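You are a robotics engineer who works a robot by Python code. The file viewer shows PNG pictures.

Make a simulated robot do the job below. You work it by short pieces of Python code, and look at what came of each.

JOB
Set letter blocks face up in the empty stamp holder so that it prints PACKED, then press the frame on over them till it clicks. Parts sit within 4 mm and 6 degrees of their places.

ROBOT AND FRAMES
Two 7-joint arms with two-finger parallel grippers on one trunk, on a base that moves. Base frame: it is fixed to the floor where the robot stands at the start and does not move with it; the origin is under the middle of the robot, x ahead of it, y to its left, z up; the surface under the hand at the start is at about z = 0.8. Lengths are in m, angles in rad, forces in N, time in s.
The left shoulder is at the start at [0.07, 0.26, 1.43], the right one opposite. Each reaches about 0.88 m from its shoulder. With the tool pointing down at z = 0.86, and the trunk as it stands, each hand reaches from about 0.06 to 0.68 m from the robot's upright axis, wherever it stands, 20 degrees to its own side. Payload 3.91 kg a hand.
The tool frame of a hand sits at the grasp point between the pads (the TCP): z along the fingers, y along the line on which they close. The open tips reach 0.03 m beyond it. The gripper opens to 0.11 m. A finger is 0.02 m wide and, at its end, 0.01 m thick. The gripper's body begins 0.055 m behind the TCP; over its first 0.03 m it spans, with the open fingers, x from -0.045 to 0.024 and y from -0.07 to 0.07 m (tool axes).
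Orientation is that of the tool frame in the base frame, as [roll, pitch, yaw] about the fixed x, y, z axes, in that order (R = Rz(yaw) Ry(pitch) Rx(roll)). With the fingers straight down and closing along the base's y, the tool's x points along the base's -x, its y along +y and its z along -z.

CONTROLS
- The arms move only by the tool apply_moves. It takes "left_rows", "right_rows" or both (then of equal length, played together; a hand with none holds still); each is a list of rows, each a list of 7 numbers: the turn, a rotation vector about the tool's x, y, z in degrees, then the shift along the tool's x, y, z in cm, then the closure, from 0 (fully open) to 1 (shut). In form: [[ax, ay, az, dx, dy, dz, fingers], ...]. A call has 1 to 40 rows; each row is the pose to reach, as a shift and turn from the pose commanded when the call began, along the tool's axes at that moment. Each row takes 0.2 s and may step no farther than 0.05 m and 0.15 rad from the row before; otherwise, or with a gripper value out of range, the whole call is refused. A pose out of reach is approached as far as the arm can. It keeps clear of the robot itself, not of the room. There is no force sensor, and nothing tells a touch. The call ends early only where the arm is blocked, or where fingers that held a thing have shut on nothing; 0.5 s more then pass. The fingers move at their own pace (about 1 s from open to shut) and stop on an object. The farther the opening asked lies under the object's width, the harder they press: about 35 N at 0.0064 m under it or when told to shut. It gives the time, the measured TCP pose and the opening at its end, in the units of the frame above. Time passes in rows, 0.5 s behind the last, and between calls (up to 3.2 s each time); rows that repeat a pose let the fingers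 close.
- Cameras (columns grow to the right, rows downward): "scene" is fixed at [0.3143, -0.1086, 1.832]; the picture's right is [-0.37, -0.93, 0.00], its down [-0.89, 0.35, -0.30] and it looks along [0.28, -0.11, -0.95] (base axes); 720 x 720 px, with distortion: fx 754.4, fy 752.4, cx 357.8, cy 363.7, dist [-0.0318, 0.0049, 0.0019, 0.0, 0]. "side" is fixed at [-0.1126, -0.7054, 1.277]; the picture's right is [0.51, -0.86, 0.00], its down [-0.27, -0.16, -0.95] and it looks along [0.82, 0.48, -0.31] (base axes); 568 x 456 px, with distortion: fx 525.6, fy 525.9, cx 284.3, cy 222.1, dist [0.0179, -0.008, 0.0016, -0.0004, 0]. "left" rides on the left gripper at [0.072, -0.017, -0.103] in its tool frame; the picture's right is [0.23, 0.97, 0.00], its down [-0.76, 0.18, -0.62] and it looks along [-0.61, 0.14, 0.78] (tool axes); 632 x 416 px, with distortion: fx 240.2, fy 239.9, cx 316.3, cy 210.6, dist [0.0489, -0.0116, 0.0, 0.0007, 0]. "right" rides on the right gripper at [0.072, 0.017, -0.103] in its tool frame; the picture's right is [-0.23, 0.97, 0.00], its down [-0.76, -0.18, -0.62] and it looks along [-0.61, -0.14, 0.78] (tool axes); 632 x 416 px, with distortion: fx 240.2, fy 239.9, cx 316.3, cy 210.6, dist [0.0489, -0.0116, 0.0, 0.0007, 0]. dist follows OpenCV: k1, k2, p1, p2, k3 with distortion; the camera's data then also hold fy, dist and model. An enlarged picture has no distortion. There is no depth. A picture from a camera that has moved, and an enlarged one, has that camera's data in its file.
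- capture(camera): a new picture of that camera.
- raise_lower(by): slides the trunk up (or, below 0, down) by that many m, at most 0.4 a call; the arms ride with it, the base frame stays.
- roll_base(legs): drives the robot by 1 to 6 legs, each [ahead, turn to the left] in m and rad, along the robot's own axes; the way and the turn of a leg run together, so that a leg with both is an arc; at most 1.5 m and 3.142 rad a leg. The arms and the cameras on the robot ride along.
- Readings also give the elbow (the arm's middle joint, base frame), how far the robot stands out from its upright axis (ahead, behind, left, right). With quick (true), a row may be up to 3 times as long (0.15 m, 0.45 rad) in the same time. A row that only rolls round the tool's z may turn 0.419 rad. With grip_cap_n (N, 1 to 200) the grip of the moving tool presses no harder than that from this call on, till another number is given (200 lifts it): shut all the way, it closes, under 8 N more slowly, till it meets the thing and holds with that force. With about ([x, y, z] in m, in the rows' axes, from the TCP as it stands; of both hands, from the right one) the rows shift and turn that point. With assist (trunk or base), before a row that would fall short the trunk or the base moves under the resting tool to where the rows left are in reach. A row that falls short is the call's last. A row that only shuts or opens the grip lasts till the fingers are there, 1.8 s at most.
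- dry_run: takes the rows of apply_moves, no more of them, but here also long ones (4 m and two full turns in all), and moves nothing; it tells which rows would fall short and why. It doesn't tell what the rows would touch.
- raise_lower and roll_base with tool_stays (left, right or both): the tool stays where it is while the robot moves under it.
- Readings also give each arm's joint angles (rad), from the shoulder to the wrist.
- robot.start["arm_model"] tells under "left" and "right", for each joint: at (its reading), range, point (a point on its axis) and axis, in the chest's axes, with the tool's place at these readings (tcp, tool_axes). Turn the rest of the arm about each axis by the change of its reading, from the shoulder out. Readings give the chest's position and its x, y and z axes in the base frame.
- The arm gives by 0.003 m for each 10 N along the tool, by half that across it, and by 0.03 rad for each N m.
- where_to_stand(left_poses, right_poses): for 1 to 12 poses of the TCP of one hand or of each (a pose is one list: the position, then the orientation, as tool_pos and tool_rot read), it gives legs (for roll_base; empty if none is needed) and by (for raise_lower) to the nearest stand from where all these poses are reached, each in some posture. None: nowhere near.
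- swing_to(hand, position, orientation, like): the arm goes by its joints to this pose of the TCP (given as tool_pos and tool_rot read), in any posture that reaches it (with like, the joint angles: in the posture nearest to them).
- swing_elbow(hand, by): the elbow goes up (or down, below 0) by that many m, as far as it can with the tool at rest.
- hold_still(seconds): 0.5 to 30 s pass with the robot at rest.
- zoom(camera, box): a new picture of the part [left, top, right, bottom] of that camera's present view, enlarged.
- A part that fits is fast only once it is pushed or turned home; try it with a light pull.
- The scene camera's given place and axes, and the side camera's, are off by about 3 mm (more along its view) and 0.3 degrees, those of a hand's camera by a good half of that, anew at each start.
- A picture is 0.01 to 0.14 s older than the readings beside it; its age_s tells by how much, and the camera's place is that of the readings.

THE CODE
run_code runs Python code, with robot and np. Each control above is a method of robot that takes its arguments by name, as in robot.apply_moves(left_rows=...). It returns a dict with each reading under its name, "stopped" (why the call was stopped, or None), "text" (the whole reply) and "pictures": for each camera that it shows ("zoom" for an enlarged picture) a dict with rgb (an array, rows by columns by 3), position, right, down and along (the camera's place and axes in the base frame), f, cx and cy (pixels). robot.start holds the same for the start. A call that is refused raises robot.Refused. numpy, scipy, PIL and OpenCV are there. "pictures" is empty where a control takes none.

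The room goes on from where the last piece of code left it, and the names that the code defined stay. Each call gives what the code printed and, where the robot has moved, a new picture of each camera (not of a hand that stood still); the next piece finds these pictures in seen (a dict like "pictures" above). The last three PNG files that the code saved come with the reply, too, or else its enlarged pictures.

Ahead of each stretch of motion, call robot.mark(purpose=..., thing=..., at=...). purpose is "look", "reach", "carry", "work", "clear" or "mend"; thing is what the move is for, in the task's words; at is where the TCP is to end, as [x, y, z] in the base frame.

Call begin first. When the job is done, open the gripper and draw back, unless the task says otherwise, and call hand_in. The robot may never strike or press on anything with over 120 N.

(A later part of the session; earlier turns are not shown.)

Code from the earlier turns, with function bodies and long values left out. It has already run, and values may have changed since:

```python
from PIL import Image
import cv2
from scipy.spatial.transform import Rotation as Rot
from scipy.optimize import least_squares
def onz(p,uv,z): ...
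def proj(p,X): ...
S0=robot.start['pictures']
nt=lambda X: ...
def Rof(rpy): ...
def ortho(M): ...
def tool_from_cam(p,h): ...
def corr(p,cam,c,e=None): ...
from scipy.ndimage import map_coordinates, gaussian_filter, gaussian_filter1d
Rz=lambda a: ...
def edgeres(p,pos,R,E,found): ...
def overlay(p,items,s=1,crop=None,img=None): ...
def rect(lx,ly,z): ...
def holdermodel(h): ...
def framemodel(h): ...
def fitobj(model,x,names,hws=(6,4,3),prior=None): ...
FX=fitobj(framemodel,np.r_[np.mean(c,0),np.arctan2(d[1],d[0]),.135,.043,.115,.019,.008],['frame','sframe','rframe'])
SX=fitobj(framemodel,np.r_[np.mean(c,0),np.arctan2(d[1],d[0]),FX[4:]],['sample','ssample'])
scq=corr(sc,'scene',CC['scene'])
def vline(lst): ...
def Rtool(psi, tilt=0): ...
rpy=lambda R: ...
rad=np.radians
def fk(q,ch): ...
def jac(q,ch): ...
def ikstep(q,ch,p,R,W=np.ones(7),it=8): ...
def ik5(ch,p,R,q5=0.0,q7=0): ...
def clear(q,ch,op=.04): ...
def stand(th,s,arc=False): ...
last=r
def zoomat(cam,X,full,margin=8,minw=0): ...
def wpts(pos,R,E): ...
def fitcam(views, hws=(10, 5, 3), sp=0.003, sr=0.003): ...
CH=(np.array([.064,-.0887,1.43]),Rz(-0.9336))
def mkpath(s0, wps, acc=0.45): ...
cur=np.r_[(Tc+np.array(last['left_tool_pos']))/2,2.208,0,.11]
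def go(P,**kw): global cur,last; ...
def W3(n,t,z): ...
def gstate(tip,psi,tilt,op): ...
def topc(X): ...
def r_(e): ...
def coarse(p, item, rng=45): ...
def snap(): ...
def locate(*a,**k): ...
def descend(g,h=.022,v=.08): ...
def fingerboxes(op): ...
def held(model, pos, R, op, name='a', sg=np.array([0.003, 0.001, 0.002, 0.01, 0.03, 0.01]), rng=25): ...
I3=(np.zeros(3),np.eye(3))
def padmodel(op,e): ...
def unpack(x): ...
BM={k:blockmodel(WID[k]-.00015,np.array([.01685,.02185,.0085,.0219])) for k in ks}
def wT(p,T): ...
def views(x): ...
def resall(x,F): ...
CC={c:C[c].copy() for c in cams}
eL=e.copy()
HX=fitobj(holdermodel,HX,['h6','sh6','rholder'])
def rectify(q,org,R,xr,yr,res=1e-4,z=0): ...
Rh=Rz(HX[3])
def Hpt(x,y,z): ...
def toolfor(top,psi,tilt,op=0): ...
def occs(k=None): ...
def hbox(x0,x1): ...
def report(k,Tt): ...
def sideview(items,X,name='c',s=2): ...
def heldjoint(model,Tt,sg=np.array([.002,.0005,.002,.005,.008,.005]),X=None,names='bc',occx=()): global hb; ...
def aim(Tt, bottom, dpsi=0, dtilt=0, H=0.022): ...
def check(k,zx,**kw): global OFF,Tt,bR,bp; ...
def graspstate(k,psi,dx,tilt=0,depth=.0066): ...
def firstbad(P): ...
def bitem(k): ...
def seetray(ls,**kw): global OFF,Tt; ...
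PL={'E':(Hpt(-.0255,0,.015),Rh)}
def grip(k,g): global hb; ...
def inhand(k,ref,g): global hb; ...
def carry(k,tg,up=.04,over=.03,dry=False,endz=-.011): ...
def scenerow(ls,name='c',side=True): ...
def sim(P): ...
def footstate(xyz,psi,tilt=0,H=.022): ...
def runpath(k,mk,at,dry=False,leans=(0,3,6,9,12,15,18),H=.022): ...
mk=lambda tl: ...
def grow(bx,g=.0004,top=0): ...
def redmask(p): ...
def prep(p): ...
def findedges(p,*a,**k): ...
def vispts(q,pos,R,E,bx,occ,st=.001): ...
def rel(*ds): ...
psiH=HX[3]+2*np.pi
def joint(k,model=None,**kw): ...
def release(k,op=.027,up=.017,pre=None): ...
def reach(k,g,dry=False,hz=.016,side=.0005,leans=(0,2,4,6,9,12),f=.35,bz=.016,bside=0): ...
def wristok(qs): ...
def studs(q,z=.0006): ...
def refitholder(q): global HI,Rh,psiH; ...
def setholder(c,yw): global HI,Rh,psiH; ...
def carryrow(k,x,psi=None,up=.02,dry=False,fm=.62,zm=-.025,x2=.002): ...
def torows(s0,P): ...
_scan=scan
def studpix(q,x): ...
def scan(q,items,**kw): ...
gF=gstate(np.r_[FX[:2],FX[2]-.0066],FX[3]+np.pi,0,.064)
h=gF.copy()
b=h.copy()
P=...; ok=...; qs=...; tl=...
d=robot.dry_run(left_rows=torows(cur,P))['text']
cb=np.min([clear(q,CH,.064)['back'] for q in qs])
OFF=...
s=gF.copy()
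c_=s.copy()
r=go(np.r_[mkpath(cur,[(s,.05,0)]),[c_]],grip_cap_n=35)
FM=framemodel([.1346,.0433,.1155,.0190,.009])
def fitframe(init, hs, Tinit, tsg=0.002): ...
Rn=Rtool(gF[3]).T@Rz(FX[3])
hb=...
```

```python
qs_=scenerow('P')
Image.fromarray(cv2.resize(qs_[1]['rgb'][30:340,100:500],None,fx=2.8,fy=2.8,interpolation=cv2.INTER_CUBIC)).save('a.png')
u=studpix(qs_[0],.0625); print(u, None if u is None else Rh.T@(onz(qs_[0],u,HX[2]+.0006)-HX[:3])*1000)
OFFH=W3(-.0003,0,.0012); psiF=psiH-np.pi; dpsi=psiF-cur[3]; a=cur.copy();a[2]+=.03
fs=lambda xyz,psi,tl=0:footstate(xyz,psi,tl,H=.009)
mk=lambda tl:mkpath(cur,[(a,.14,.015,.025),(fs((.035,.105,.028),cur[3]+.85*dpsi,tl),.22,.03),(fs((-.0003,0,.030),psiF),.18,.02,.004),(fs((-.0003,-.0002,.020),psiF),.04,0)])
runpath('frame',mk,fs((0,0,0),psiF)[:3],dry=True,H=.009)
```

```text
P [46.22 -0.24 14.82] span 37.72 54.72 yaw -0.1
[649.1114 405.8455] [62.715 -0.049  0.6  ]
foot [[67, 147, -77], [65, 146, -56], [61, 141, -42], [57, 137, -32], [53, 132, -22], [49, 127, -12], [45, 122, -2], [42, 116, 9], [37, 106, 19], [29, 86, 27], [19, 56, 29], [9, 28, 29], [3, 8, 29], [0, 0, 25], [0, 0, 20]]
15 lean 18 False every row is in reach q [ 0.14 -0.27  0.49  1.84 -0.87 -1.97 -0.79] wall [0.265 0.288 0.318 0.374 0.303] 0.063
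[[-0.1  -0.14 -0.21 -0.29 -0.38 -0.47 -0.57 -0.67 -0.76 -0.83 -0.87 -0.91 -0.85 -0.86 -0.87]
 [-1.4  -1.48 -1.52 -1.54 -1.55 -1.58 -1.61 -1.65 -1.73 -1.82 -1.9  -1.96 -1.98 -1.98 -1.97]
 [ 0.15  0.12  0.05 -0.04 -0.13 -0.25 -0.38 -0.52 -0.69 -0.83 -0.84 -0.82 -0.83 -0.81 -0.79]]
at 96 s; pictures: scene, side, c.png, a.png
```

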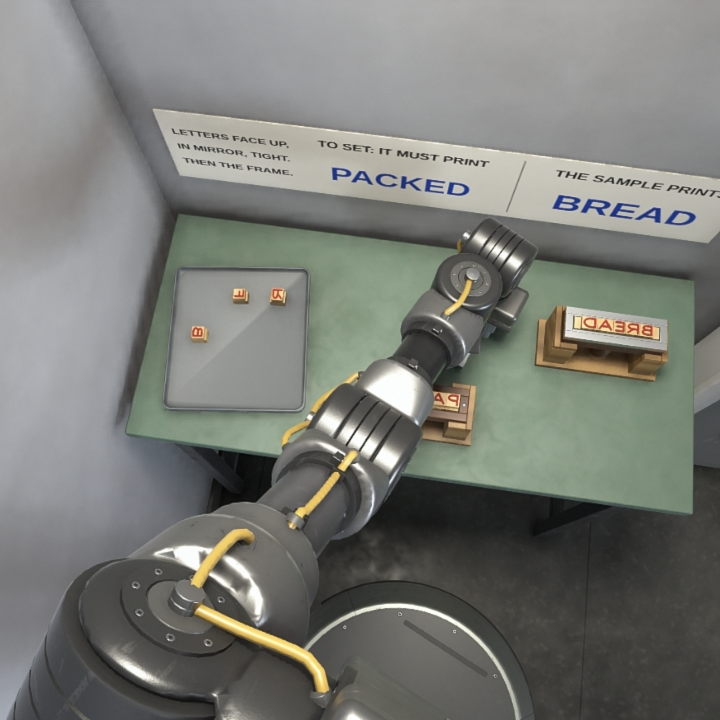

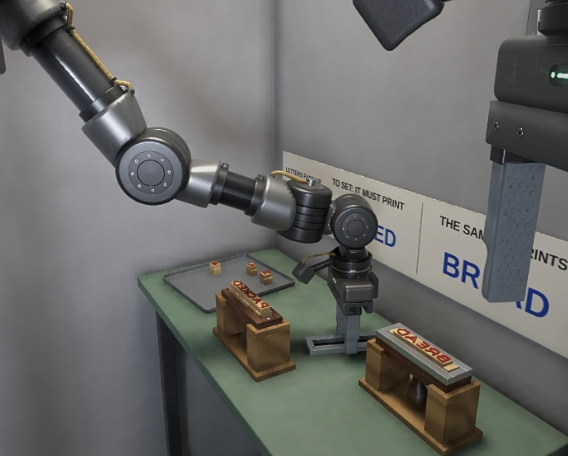

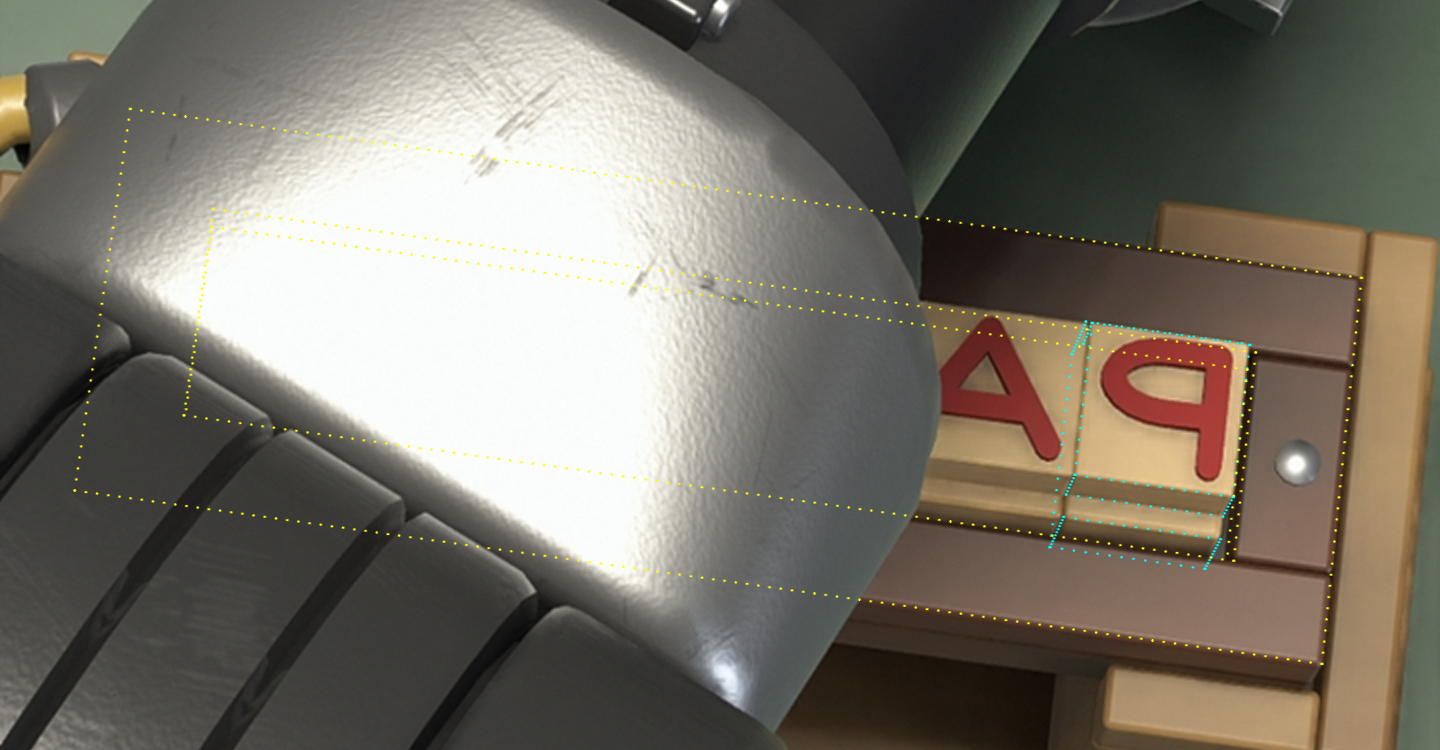

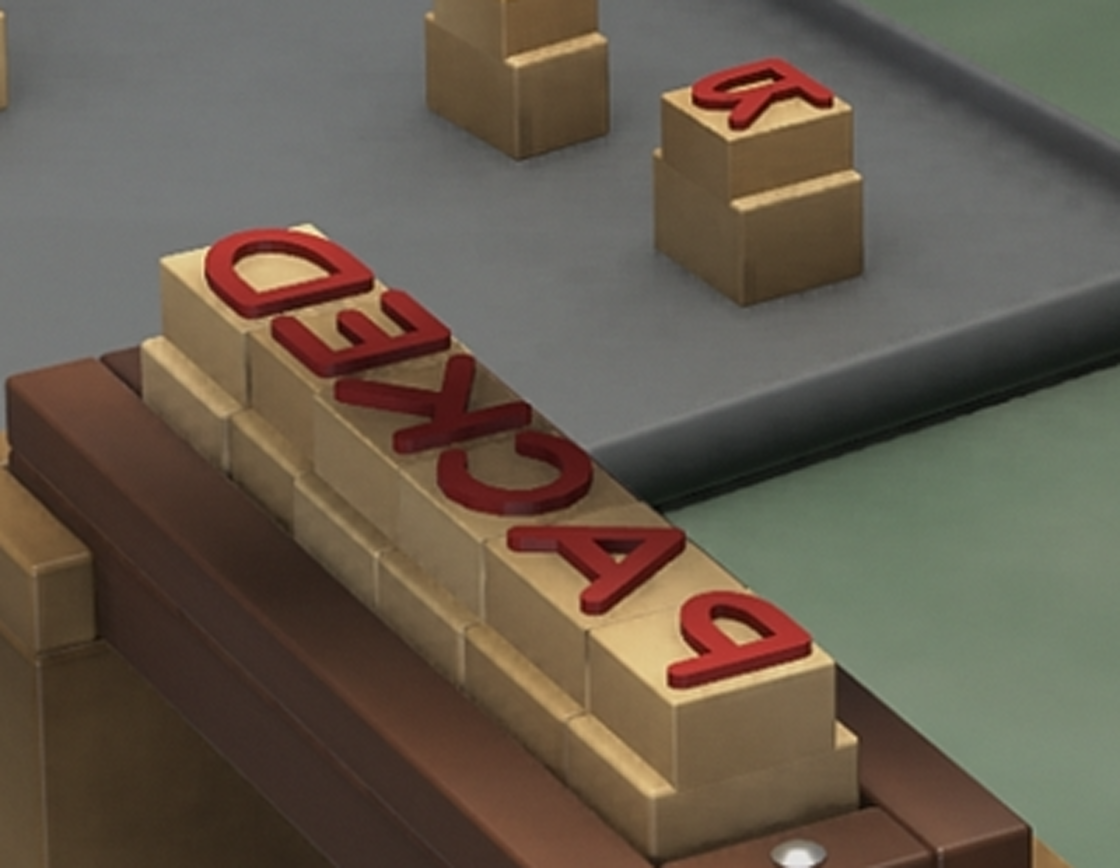

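```python
mk2=lambda z:mkpath(cur,[(a,.14,.015,.025),(fs((.035,.115,z),cur[3]+.95*dpsi),.22,.025),(fs((-.0003,0,z),psiF),.16,.015,.003),(fs((-.0003,-.0002,.0195),psiF),.04,0)])
for z in (.027,.032,.04):
    P=mk2(z); qs=sim(P); print(z,len(P),robot.dry_run(left_rows=torows(cur,P))['text']); 
    if z==.027: print(qs[:,4:].T.round(2))
```

```text
0.027 16 every row is in reach
[[-0.1  -0.14 -0.2  -0.28 -0.35 -0.42 -0.49 -0.56 -0.62 -0.69 -0.75 -0.77 -0.79 -0.8  -0.81 -0.81]
 [-1.4  -1.48 -1.54 -1.58 -1.62 -1.66 -1.7  -1.74 -1.78 -1.83 -1.9  -1.94 -1.96 -1.98 -1.97 -1.96]
 [ 0.15  0.12  0.05 -0.02 -0.1  -0.19 -0.28 -0.37 -0.47 -0.58 -0.69 -0.73 -0.78 -0.81 -0.83 -0.81]]
0.032 16 every row is in reach
0.04 17 every row is in reach
at 96 s; pictures: scene, side
```

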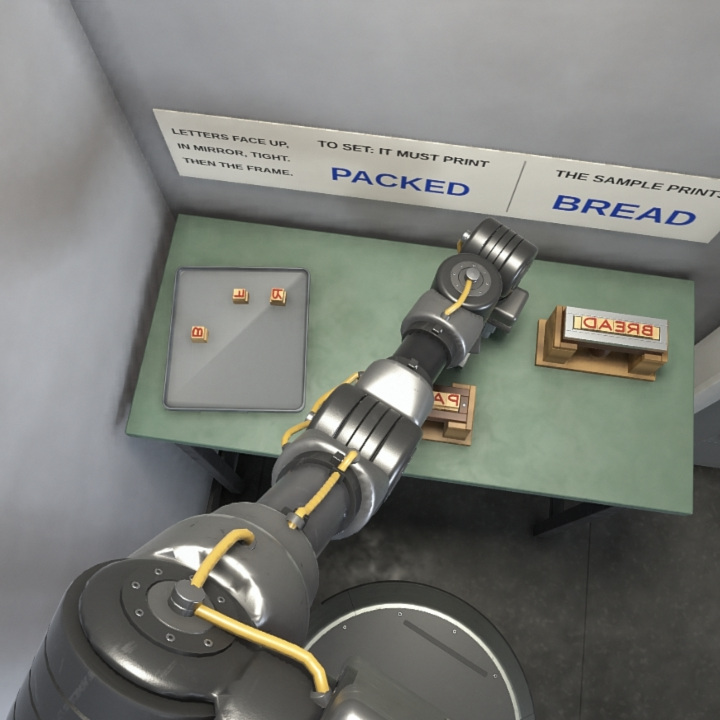

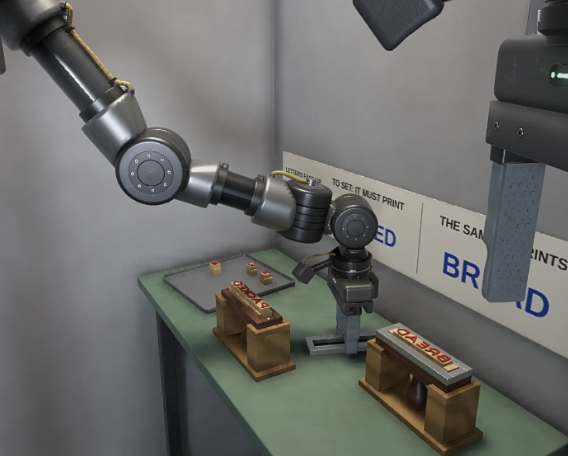

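```python
scan=_scan; PL['P']=(Hpt(.04622,-.0002,.0149),Rh)
robot.mark(purpose='carry',thing='frame',at=[float(v) for v in fs((0,0,0),psiF)[:3]])
r=go(mk2(.028))
def seeframe(**k):
    joint('frame',model=FM,H=.009,xs=[(-.069,-.02),(-.02,.069)],near=6,hs=k.get('hs',np.array([.0003,.0002,.0003,.003,.005,.002])),hws=(8,6,4,3))
seeframe()
```

```text
t 102.3 rows 16 stopped None err mm(n,t,z) [2.  1.8 0.1] mrad [ 0.  -0.6 -1.1] w 0.0429 q [ 1.04  0.69 -1.61  1.79 -1.27 -0.48  1.46] chest z 1.4308 wall [0.116 0.356 0.349 0.387 0.303]
z search -0.8
true-cmd [1.59 0.7  0.31] held dev [0.03 0.09 0.54] [-0.08 -0.14  0.1 ] holder y,z,yaw [-0.24  0.37  0.79] {'K': array([-10.96,  -0.25,  14.56]), 'C': array([ 7.68, -0.16, 14.58]), 'E': array([-28.35,   0.3 ,  14.53]), 'A': array([27.15,  0.01, 14.6 ]), 'D': array([-46.31,  -0.38,  14.52]), 'P': array([46.03,  0.04, 14.59])}
frame foot in holder mm [-0.92  1.89 18.06] (refit: [-0.92  2.13 17.7 ] ) deg [ 0.04 -0.25  0.13]
at 102 s; pictures: scene, left, side, a.png, b.png, c.png
```

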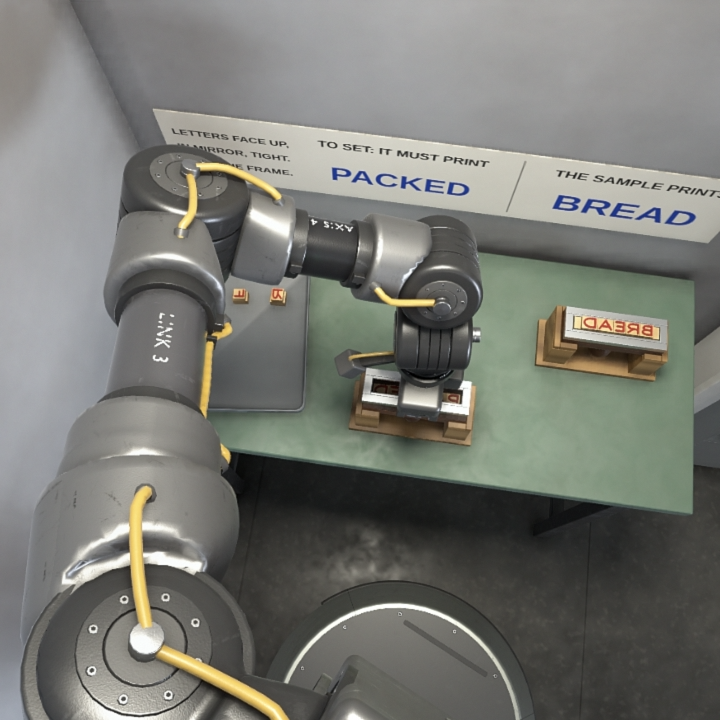

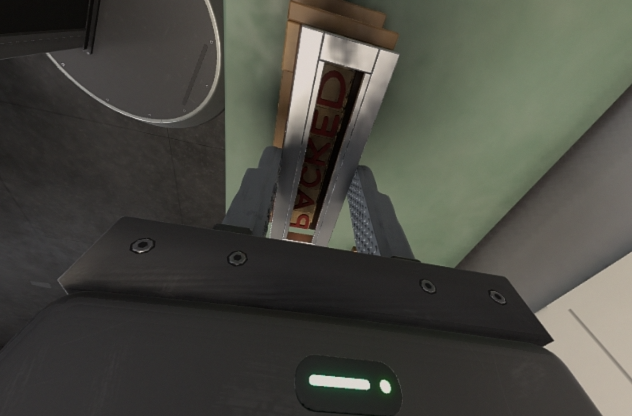

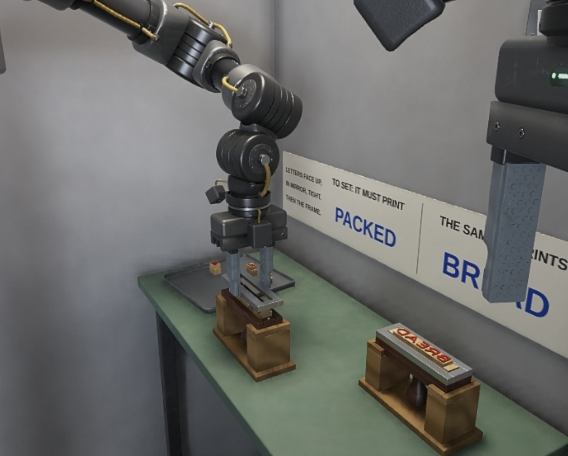

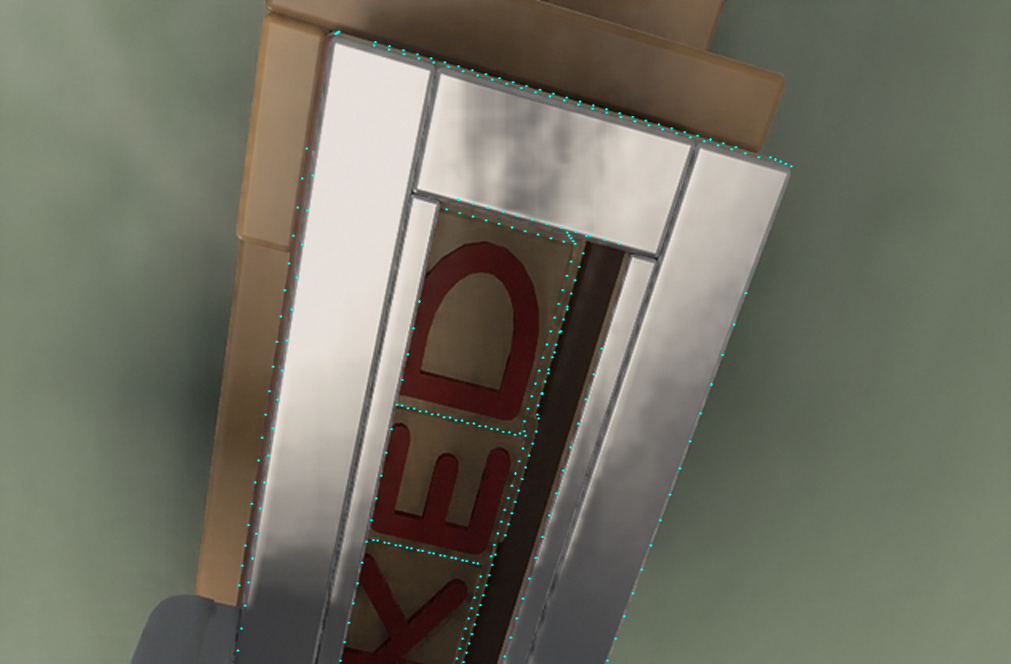

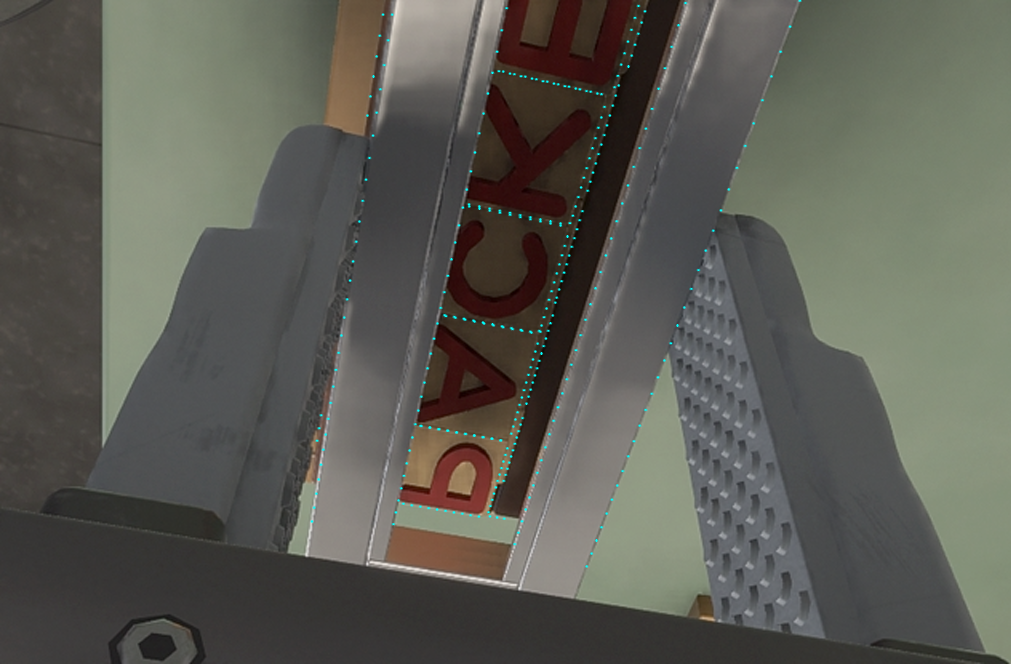

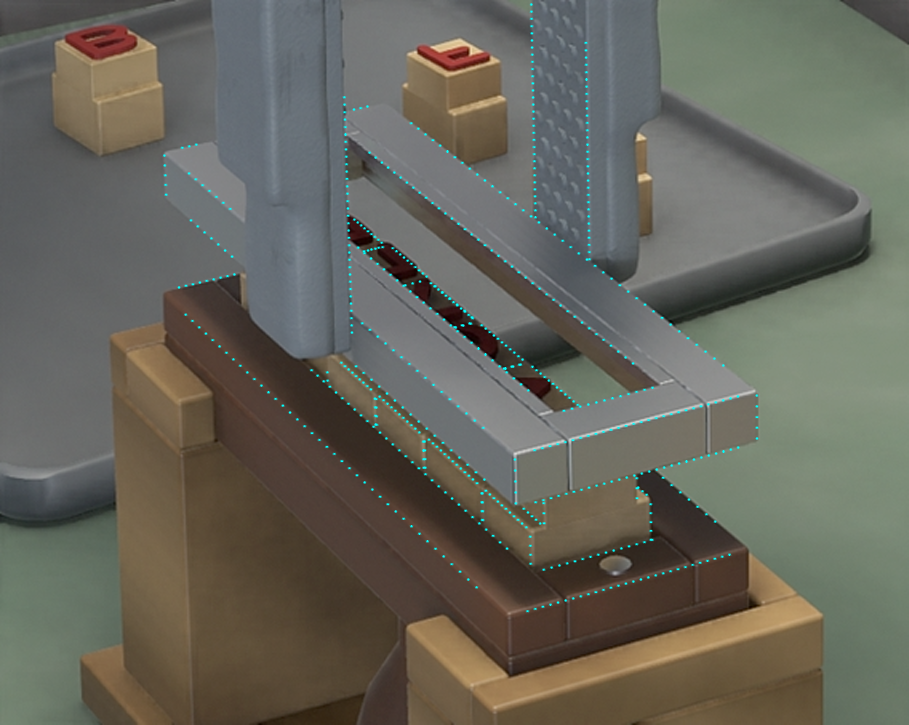

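```python
hb0=hb
P=rel((.3,-1.3,-1),(.6,-1.9,-3.8),(.6,-1.9,-6.8)); P[:,3]-=rad(.08)
r=go(P); seeframe()
```

```text
t 103.4 rows 3 stopped None err mm(n,t,z) [-0.1  1.8  0. ] mrad [-2.  -0.6  0.3] w 0.0429 q [ 1.07  0.68 -1.69  1.79 -1.21 -0.47  1.47] chest z 1.4309 wall [0.121 0.357 0.35  0.388 0.304]
z search 0.1
true-cmd [ 0.35  1.76 -0.39] held dev [-0.01 -0.03  0.25] [-0.18 -0.39  0.11] holder y,z,yaw [0.41 0.27 1.31] {'C': array([ 7.63, -1.92, 14.64]), 'K': array([-10.91,  -0.44,  14.64]), 'E': array([-28.54,  -0.88,  14.67]), 'A': array([27.03, -1.95, 14.61]), 'D': array([-46.18,  -1.52,  14.63]), 'P': array([45.99, -0.6 , 14.6 ])}
frame foot in holder mm [-1.2  -1.28 10.31] (refit: [-1.21 -1.68 10.04] ) deg [ 0.18 -0.85 -0.49]
at 103 s; pictures: scene, left, side, a.png, b.png, c.png
```

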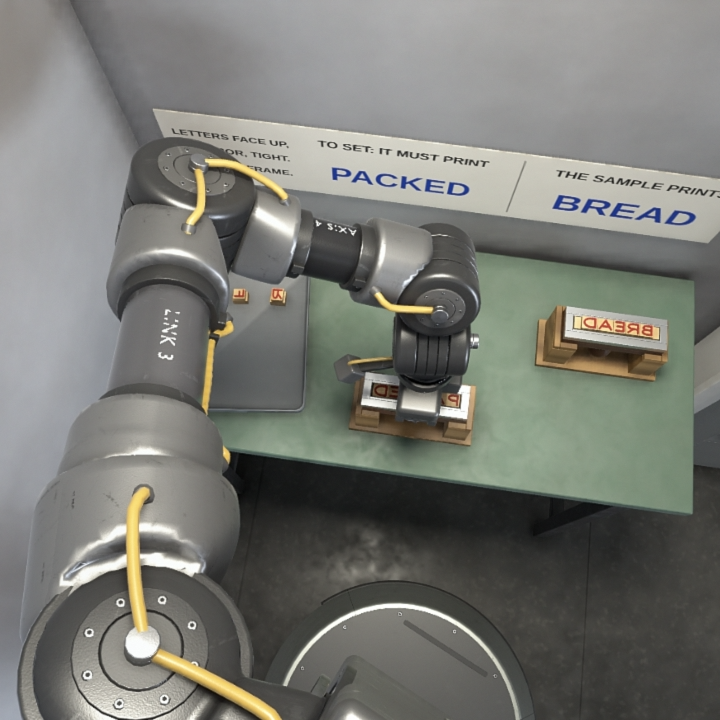

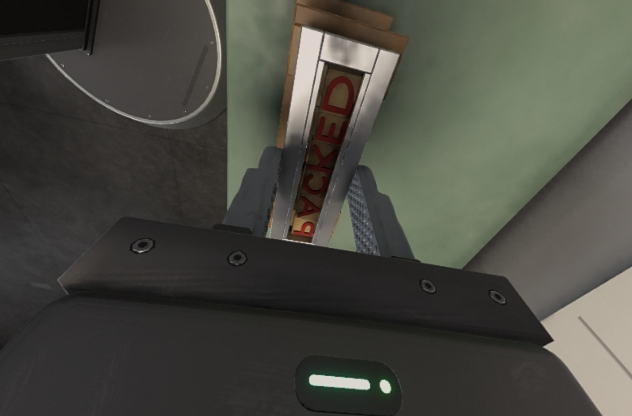

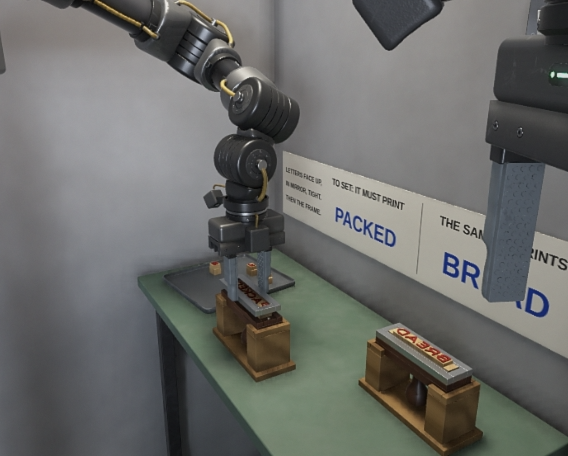

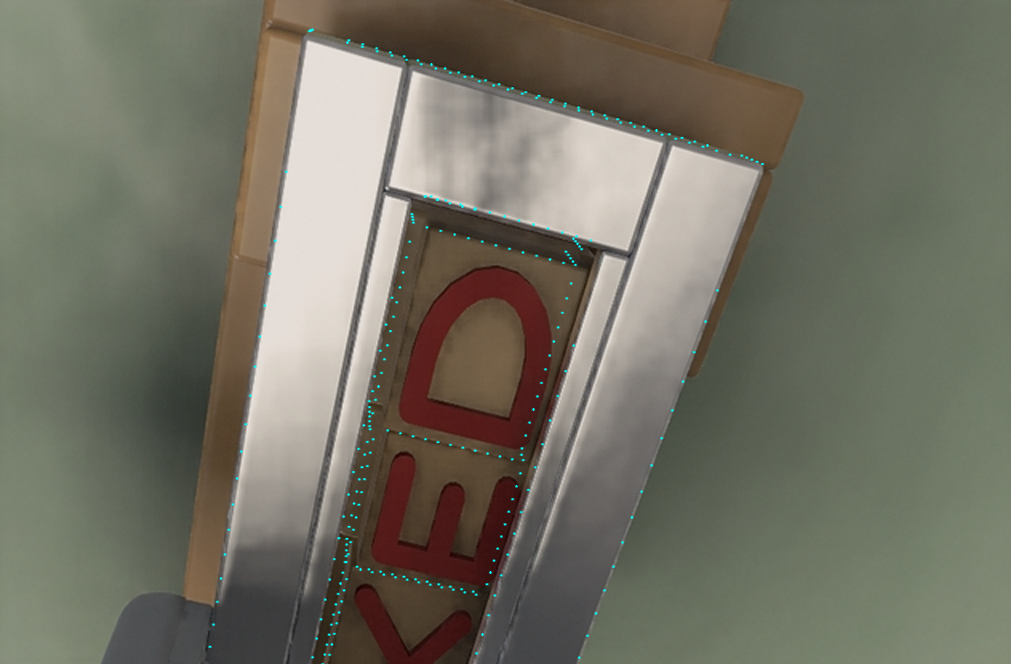

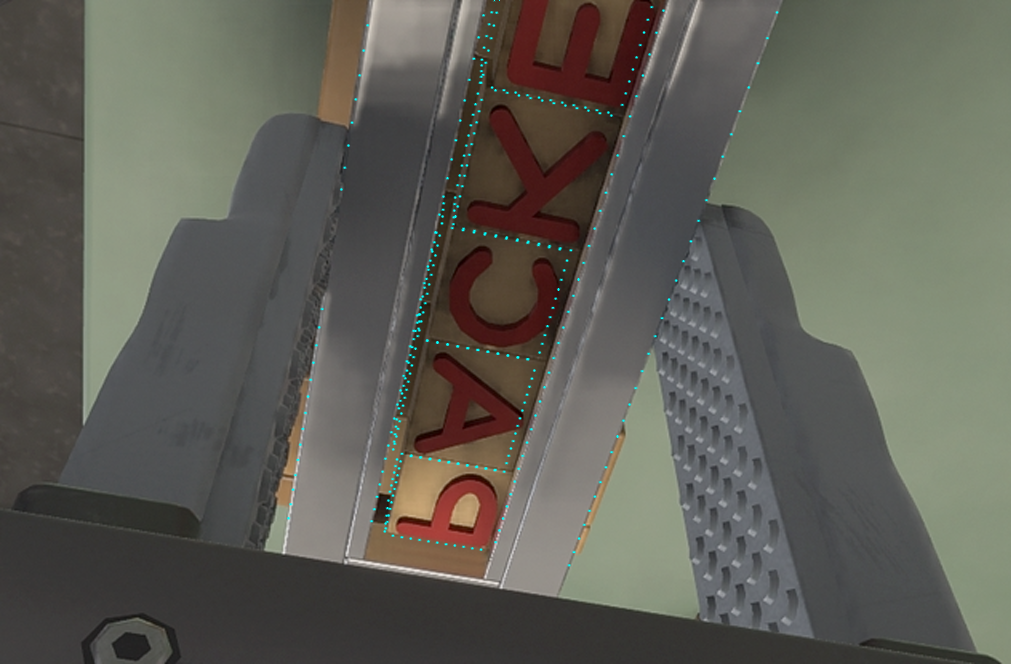

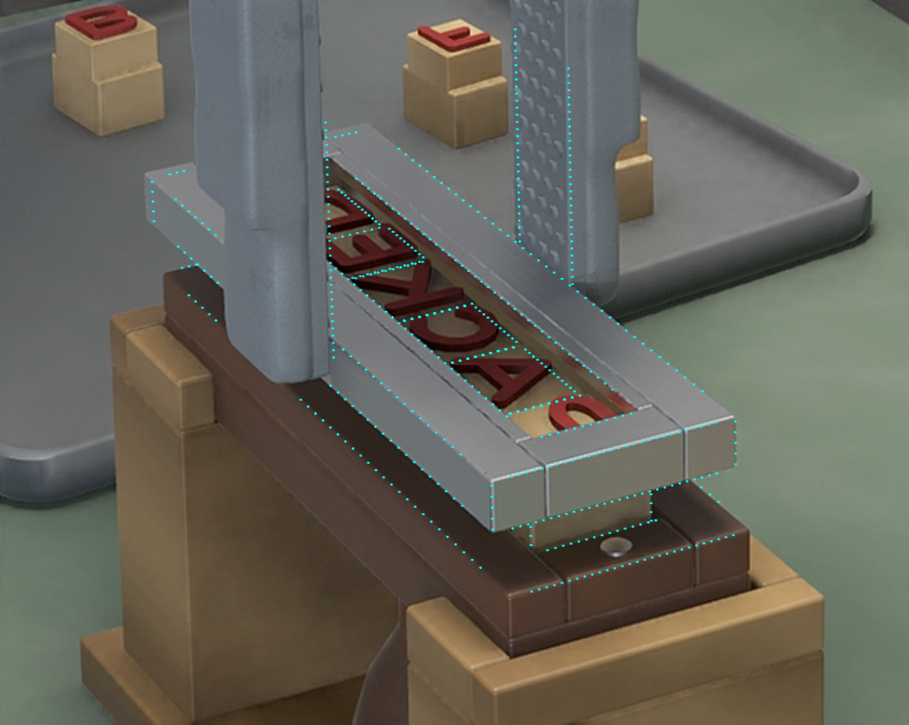

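```python
FP=(Hpt(-.001,-.001,.0195),Rh)
def framepose(hand=True,show=True):
    global FP,qF
    X=np.r_[hbox(-.069,.069),hbox(-.069,.069)+[0,0,.02]]; sdq=corr(S0['side'],'side',CC['side'])
    qF=[prep(corr(zoomat('scene',X,scq,margin=3),'scene',CC['scene'])),prep(corr(zoomat('side',X,sdq,margin=3),'side',CC['side']))]
    T=(np.array(last['left_tool_pos']),Rof(last['left_tool_rot'])); occ=[(*T,grow(fingerboxes(last['left_gripper_width'])+[((-.038,-.038,-.15),(.038,.038,-.1))],.003))]+[(*PL[j],grow(BM[j][1],0,.0013)) for j in PL]
    RV=lambda v:Rot.from_rotvec(v).as_matrix(); ps=lambda e:(FP[0]+Rh@e[:3],Rh@RV(e[3:])); e=np.zeros(6)
    def best(q,ds,e):
        A=vispts(q,*ps(e),*FM,occ); im=gaussian_filter(q['rgb'].astype(float),(1.2,1.2,0)); gx=np.gradient(im,axis=1);gy=np.gradient(im,axis=0); H_,W_=im.shape[:2]; sc_=[]
        for d in ds:
            u=np.round(proj(q,A[:,:3]+Rh@d)).astype(int); ok=(u[:,0]>=0)&(u[:,0]<W_)&(u[:,1]>=0)&(u[:,1]<H_); x,y=u[ok].T
            sc_.append(np.minimum(np.linalg.norm(gx[y,x]*A[ok,3:4]+gy[y,x]*A[ok,4:],axis=1),40).mean())
        return np.array(ds[int(np.argmax(sc_))])
    e[:3]+=best(qF[1],[(0,y,z) for y in np.arange(-.002,.0021,.0004) for z in np.arange(-.005,.005,.0003)],e)
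    e[:3]+=best(qF[0],[(x,y,0) for x in np.arange(-.0025,.0025,.0002) for y in np.arange(-.0015,.0015,.0002)],e)
    for hw in (5,4,3):
        F=[findedges(q,*ps(e),*FM,occ=occ,hw=hw,thr=2.5,m=.04) for q in qF]
        s=least_squares(lambda e:np.concatenate([np.arcsinh(edgeres(q,*ps(e),FM[0],f)*2) for q,f in zip(qF,F)]+[e/[.01,.01,.01,.01,.02,.02]]),e,x_scale=1e-3); e=s.x
    FP=ps(e); c=Rh.T@(FP[0]-HX[:3])*1000-[0,0,9]; print('frame foot mm',c.round(2),'deg',np.degrees(e[3:]).round(2),'ends z',(c[2]+np.array([1,-1])*62.5*e[4]).round(2),'ends y',(c[1]+np.array([-1,1])*56*e[5]).round(2))
    if show:
        Image.fromarray(overlay(qF[0],[(*FP,*FM,(255,0,0))],2)[330:1100]).save('a.png'); Image.fromarray(overlay(qF[1],[(*FP,*FM,(255,0,0))],2)).save('b.png')
    if hand:
        snap(); full=corr(wT(last['pictures']['left'],I3),'left',CC['left']); ims=[]
        for x in((-.07,-.02),(-.02,.06)):
            q=corr(wT(zoomat('left',np.array([hb0[0]+hb0[1]@[xx,y,0] for xx in x for y in(-.016,.016)]),full),I3),'left',CC['left'])
            ims.append(rectify(q,*hb0,x,(-.016,.016),z=.0149-.009-c[2]/1000))
        im=np.clip(255*(np.hstack(ims)/255.)**.6,0,255).astype(np.uint8).copy()
        for y in(65,255): im[y,::6]=(0,255,255)
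        im[::6,123]=(0,255,255); im[::6,1277]=(0,255,255); Image.fromarray(im).save('c.png')
    return c
c=framepose()
```

```text
frame foot mm [-1.62 -1.93 10.93] deg [ 0.12 -0.22  0.06] ends z [10.69 11.17] ends y [-1.99 -1.87]
at 103 s; pictures: a.png, b.png, c.png
```

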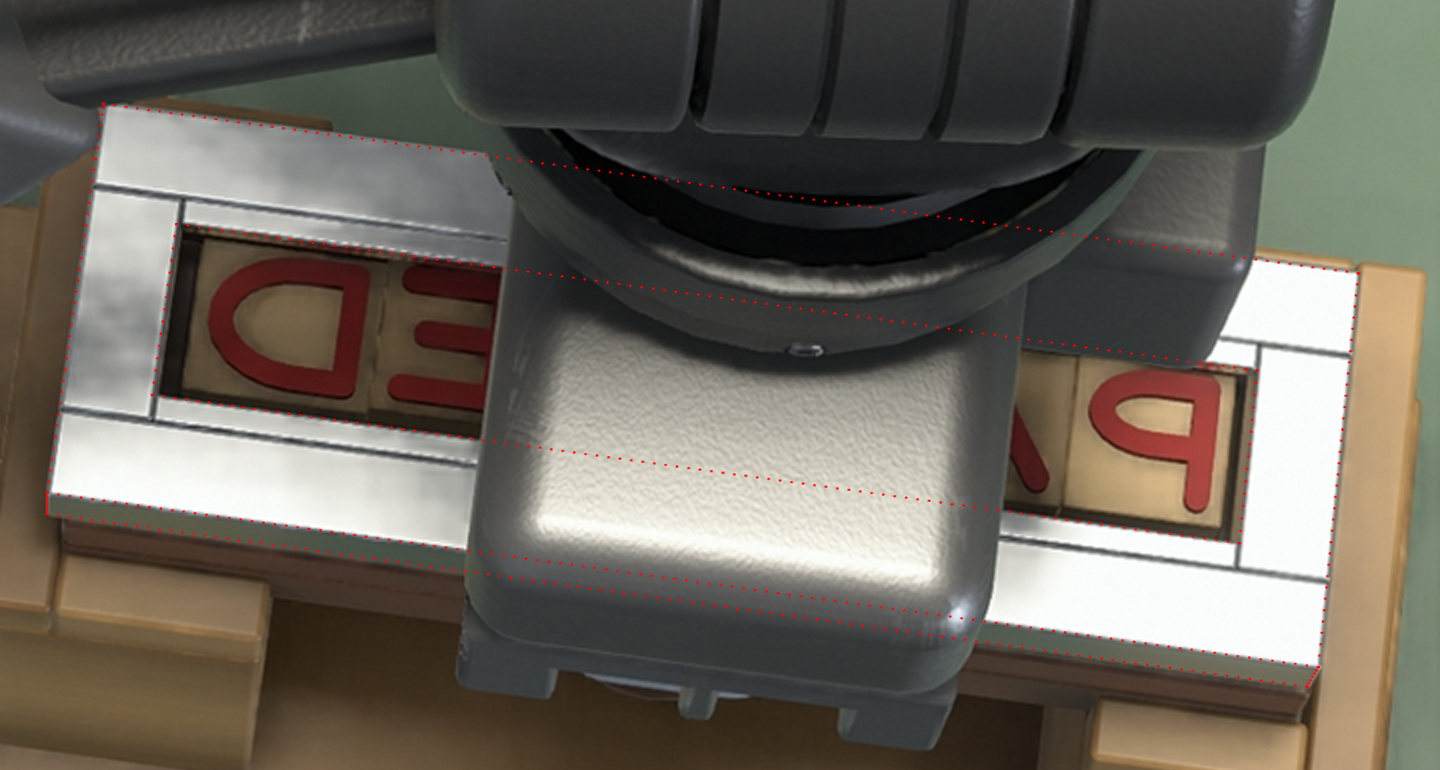

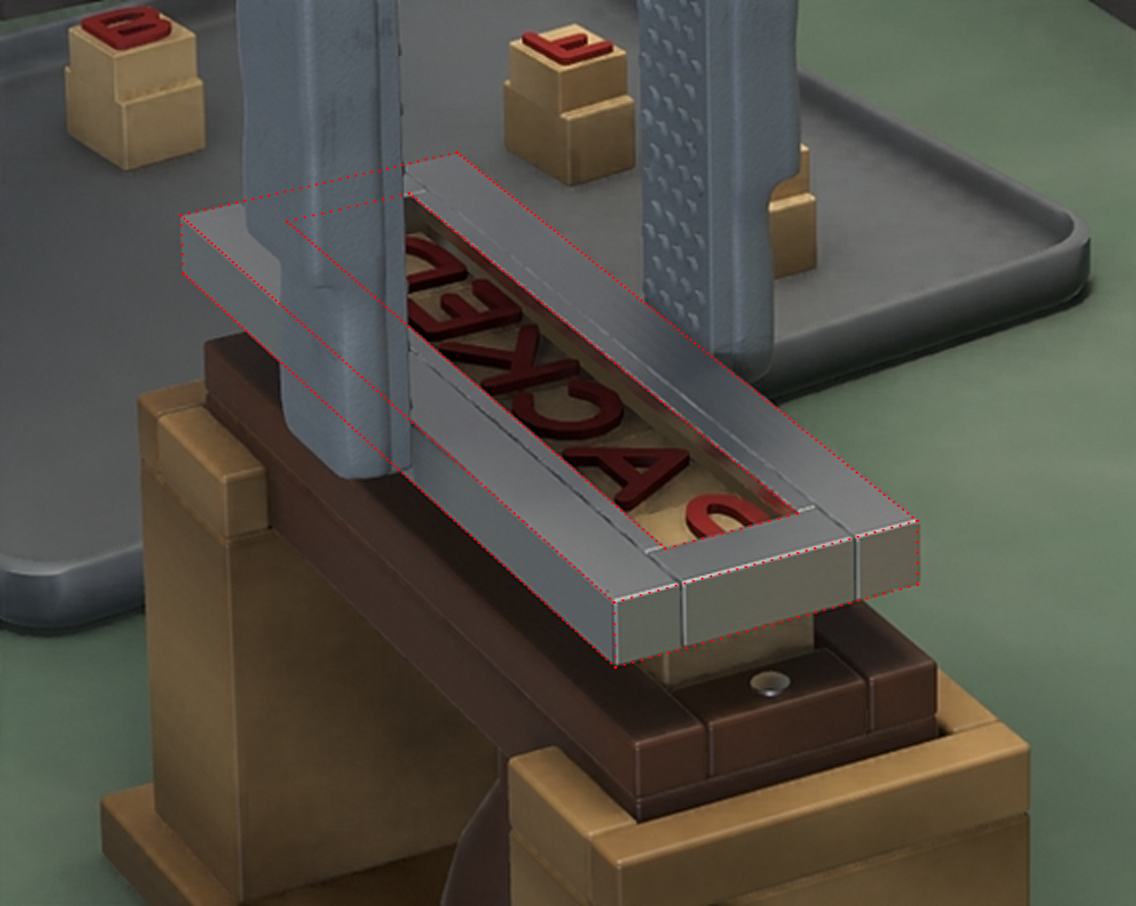

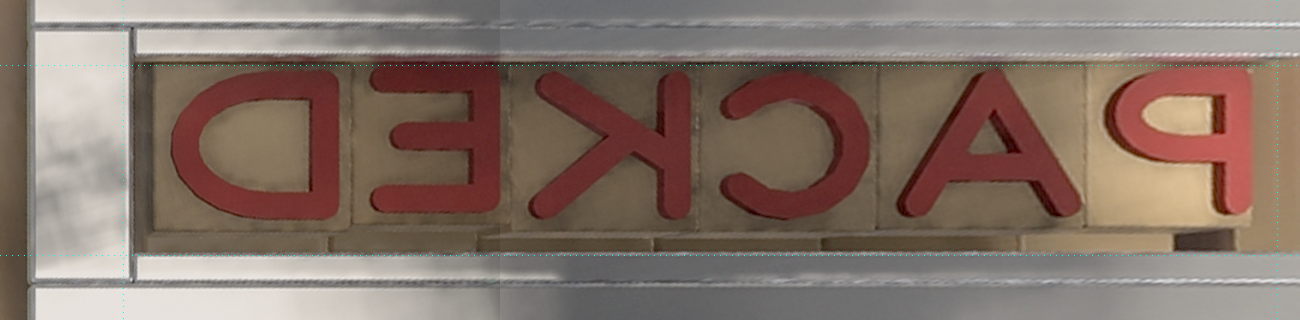

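```python
r=go(rel((.4,.45,-.3),(.8,.9,-.6))); c=framepose()
```

```text
t 104.0 rows 2 stopped None err mm(n,t,z) [-0.1  1.4  1.2] mrad [ 0.  -0.6  0.3] w 0.0429 q [ 1.07  0.67 -1.69  1.78 -1.21 -0.47  1.47] chest z 1.4309 wall [0.122 0.358 0.351 0.389 0.305]
frame foot mm [-0.48 -1.28 10.39] deg [ 0.24 -0.17  0.12] ends z [10.2  10.58] ends y [-1.4  -1.16]
at 104 s; pictures: scene, side, a.png, b.png, c.png
```

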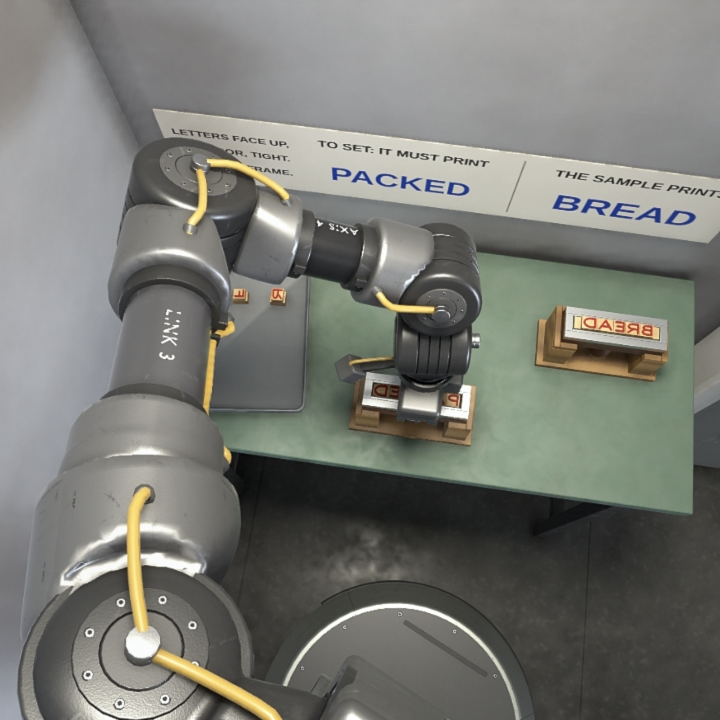

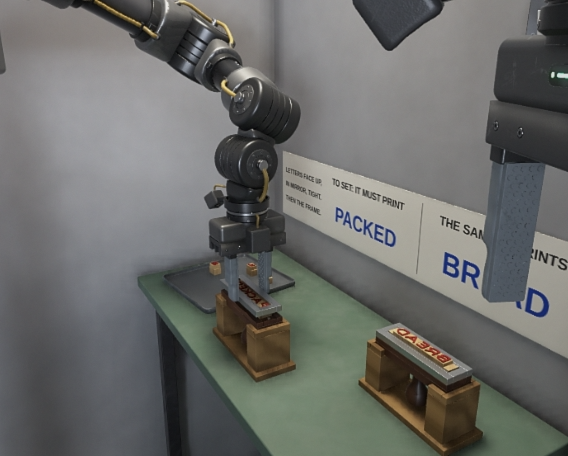

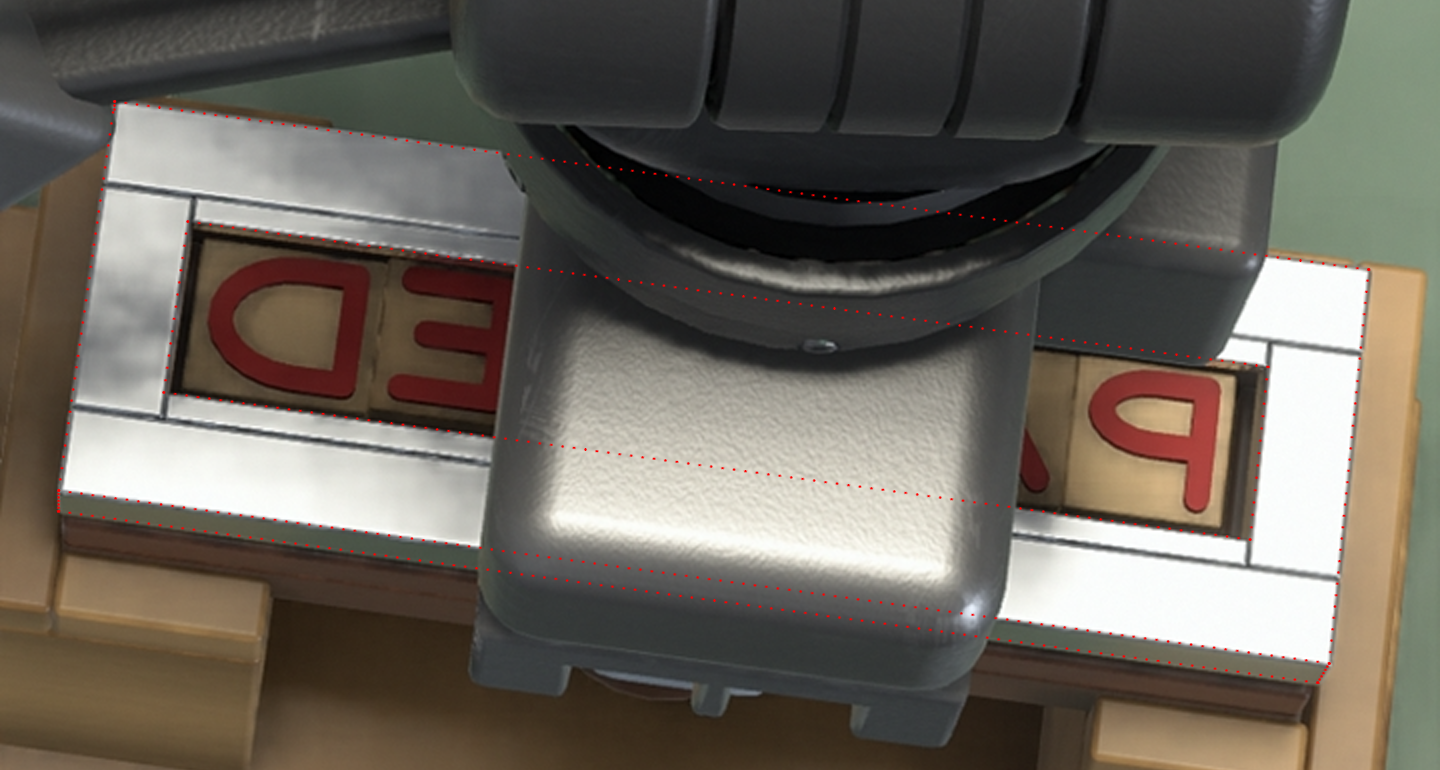

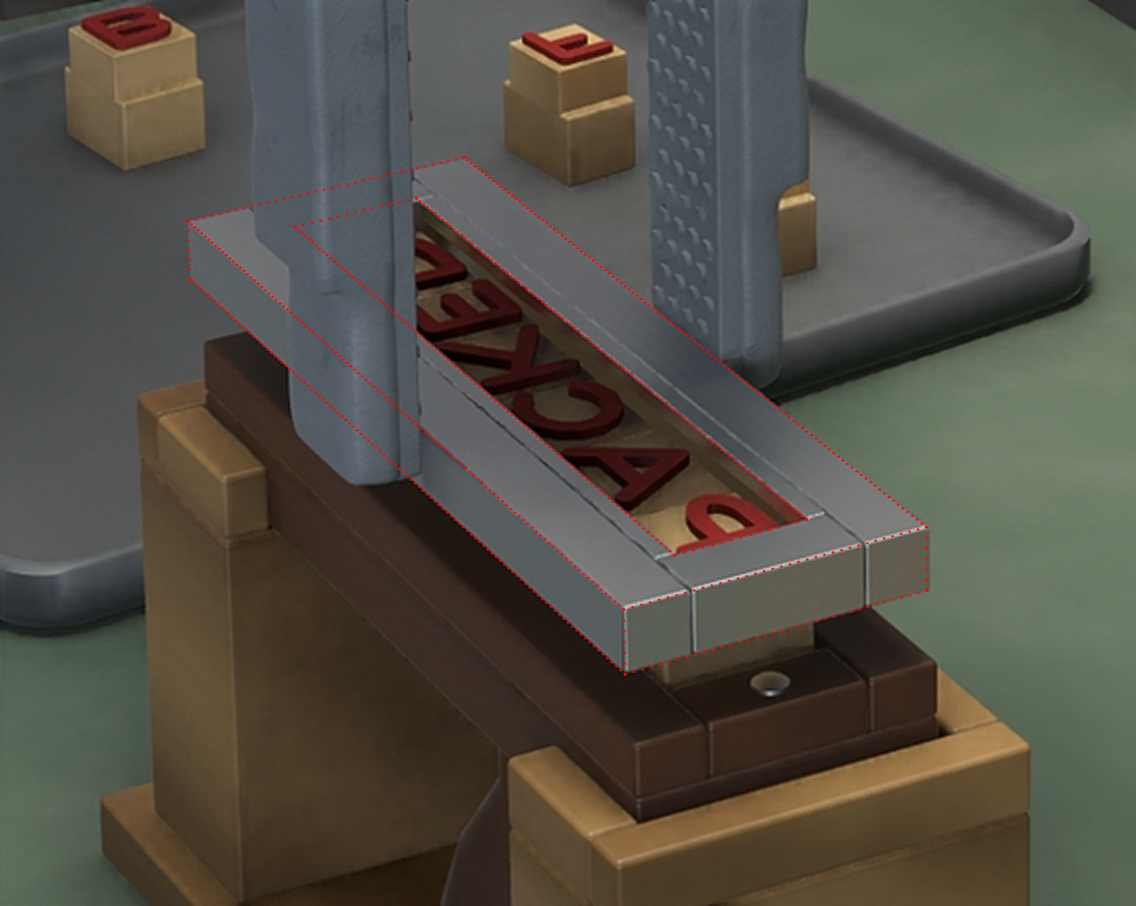

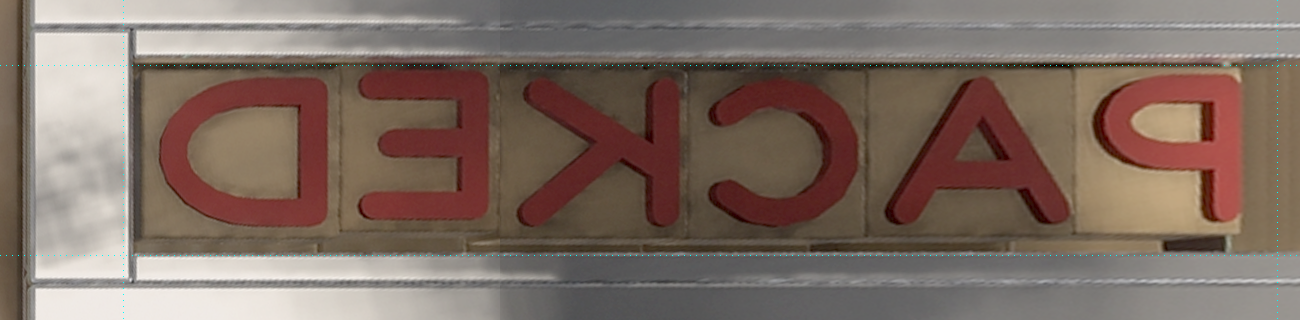

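```python
r=go(rel((0,.6,-.6),(.1,1.05,-1.7))); c=framepose()
```

```text
t 104.6 rows 2 stopped None err mm(n,t,z) [-0.   0.9  0.1] mrad [-3.  -1.6  4.3] w 0.0429 q [ 1.07  0.67 -1.69  1.77 -1.2  -0.47  1.46] chest z 1.4309 wall [0.123 0.359 0.352 0.39  0.306]
frame foot mm [0.83 0.25 8.91] deg [ 0.16 -0.08  0.2 ] ends z [8.82 8.99] ends y [0.05 0.45]
at 105 s; pictures: scene, side, a.png, b.png, c.png
```

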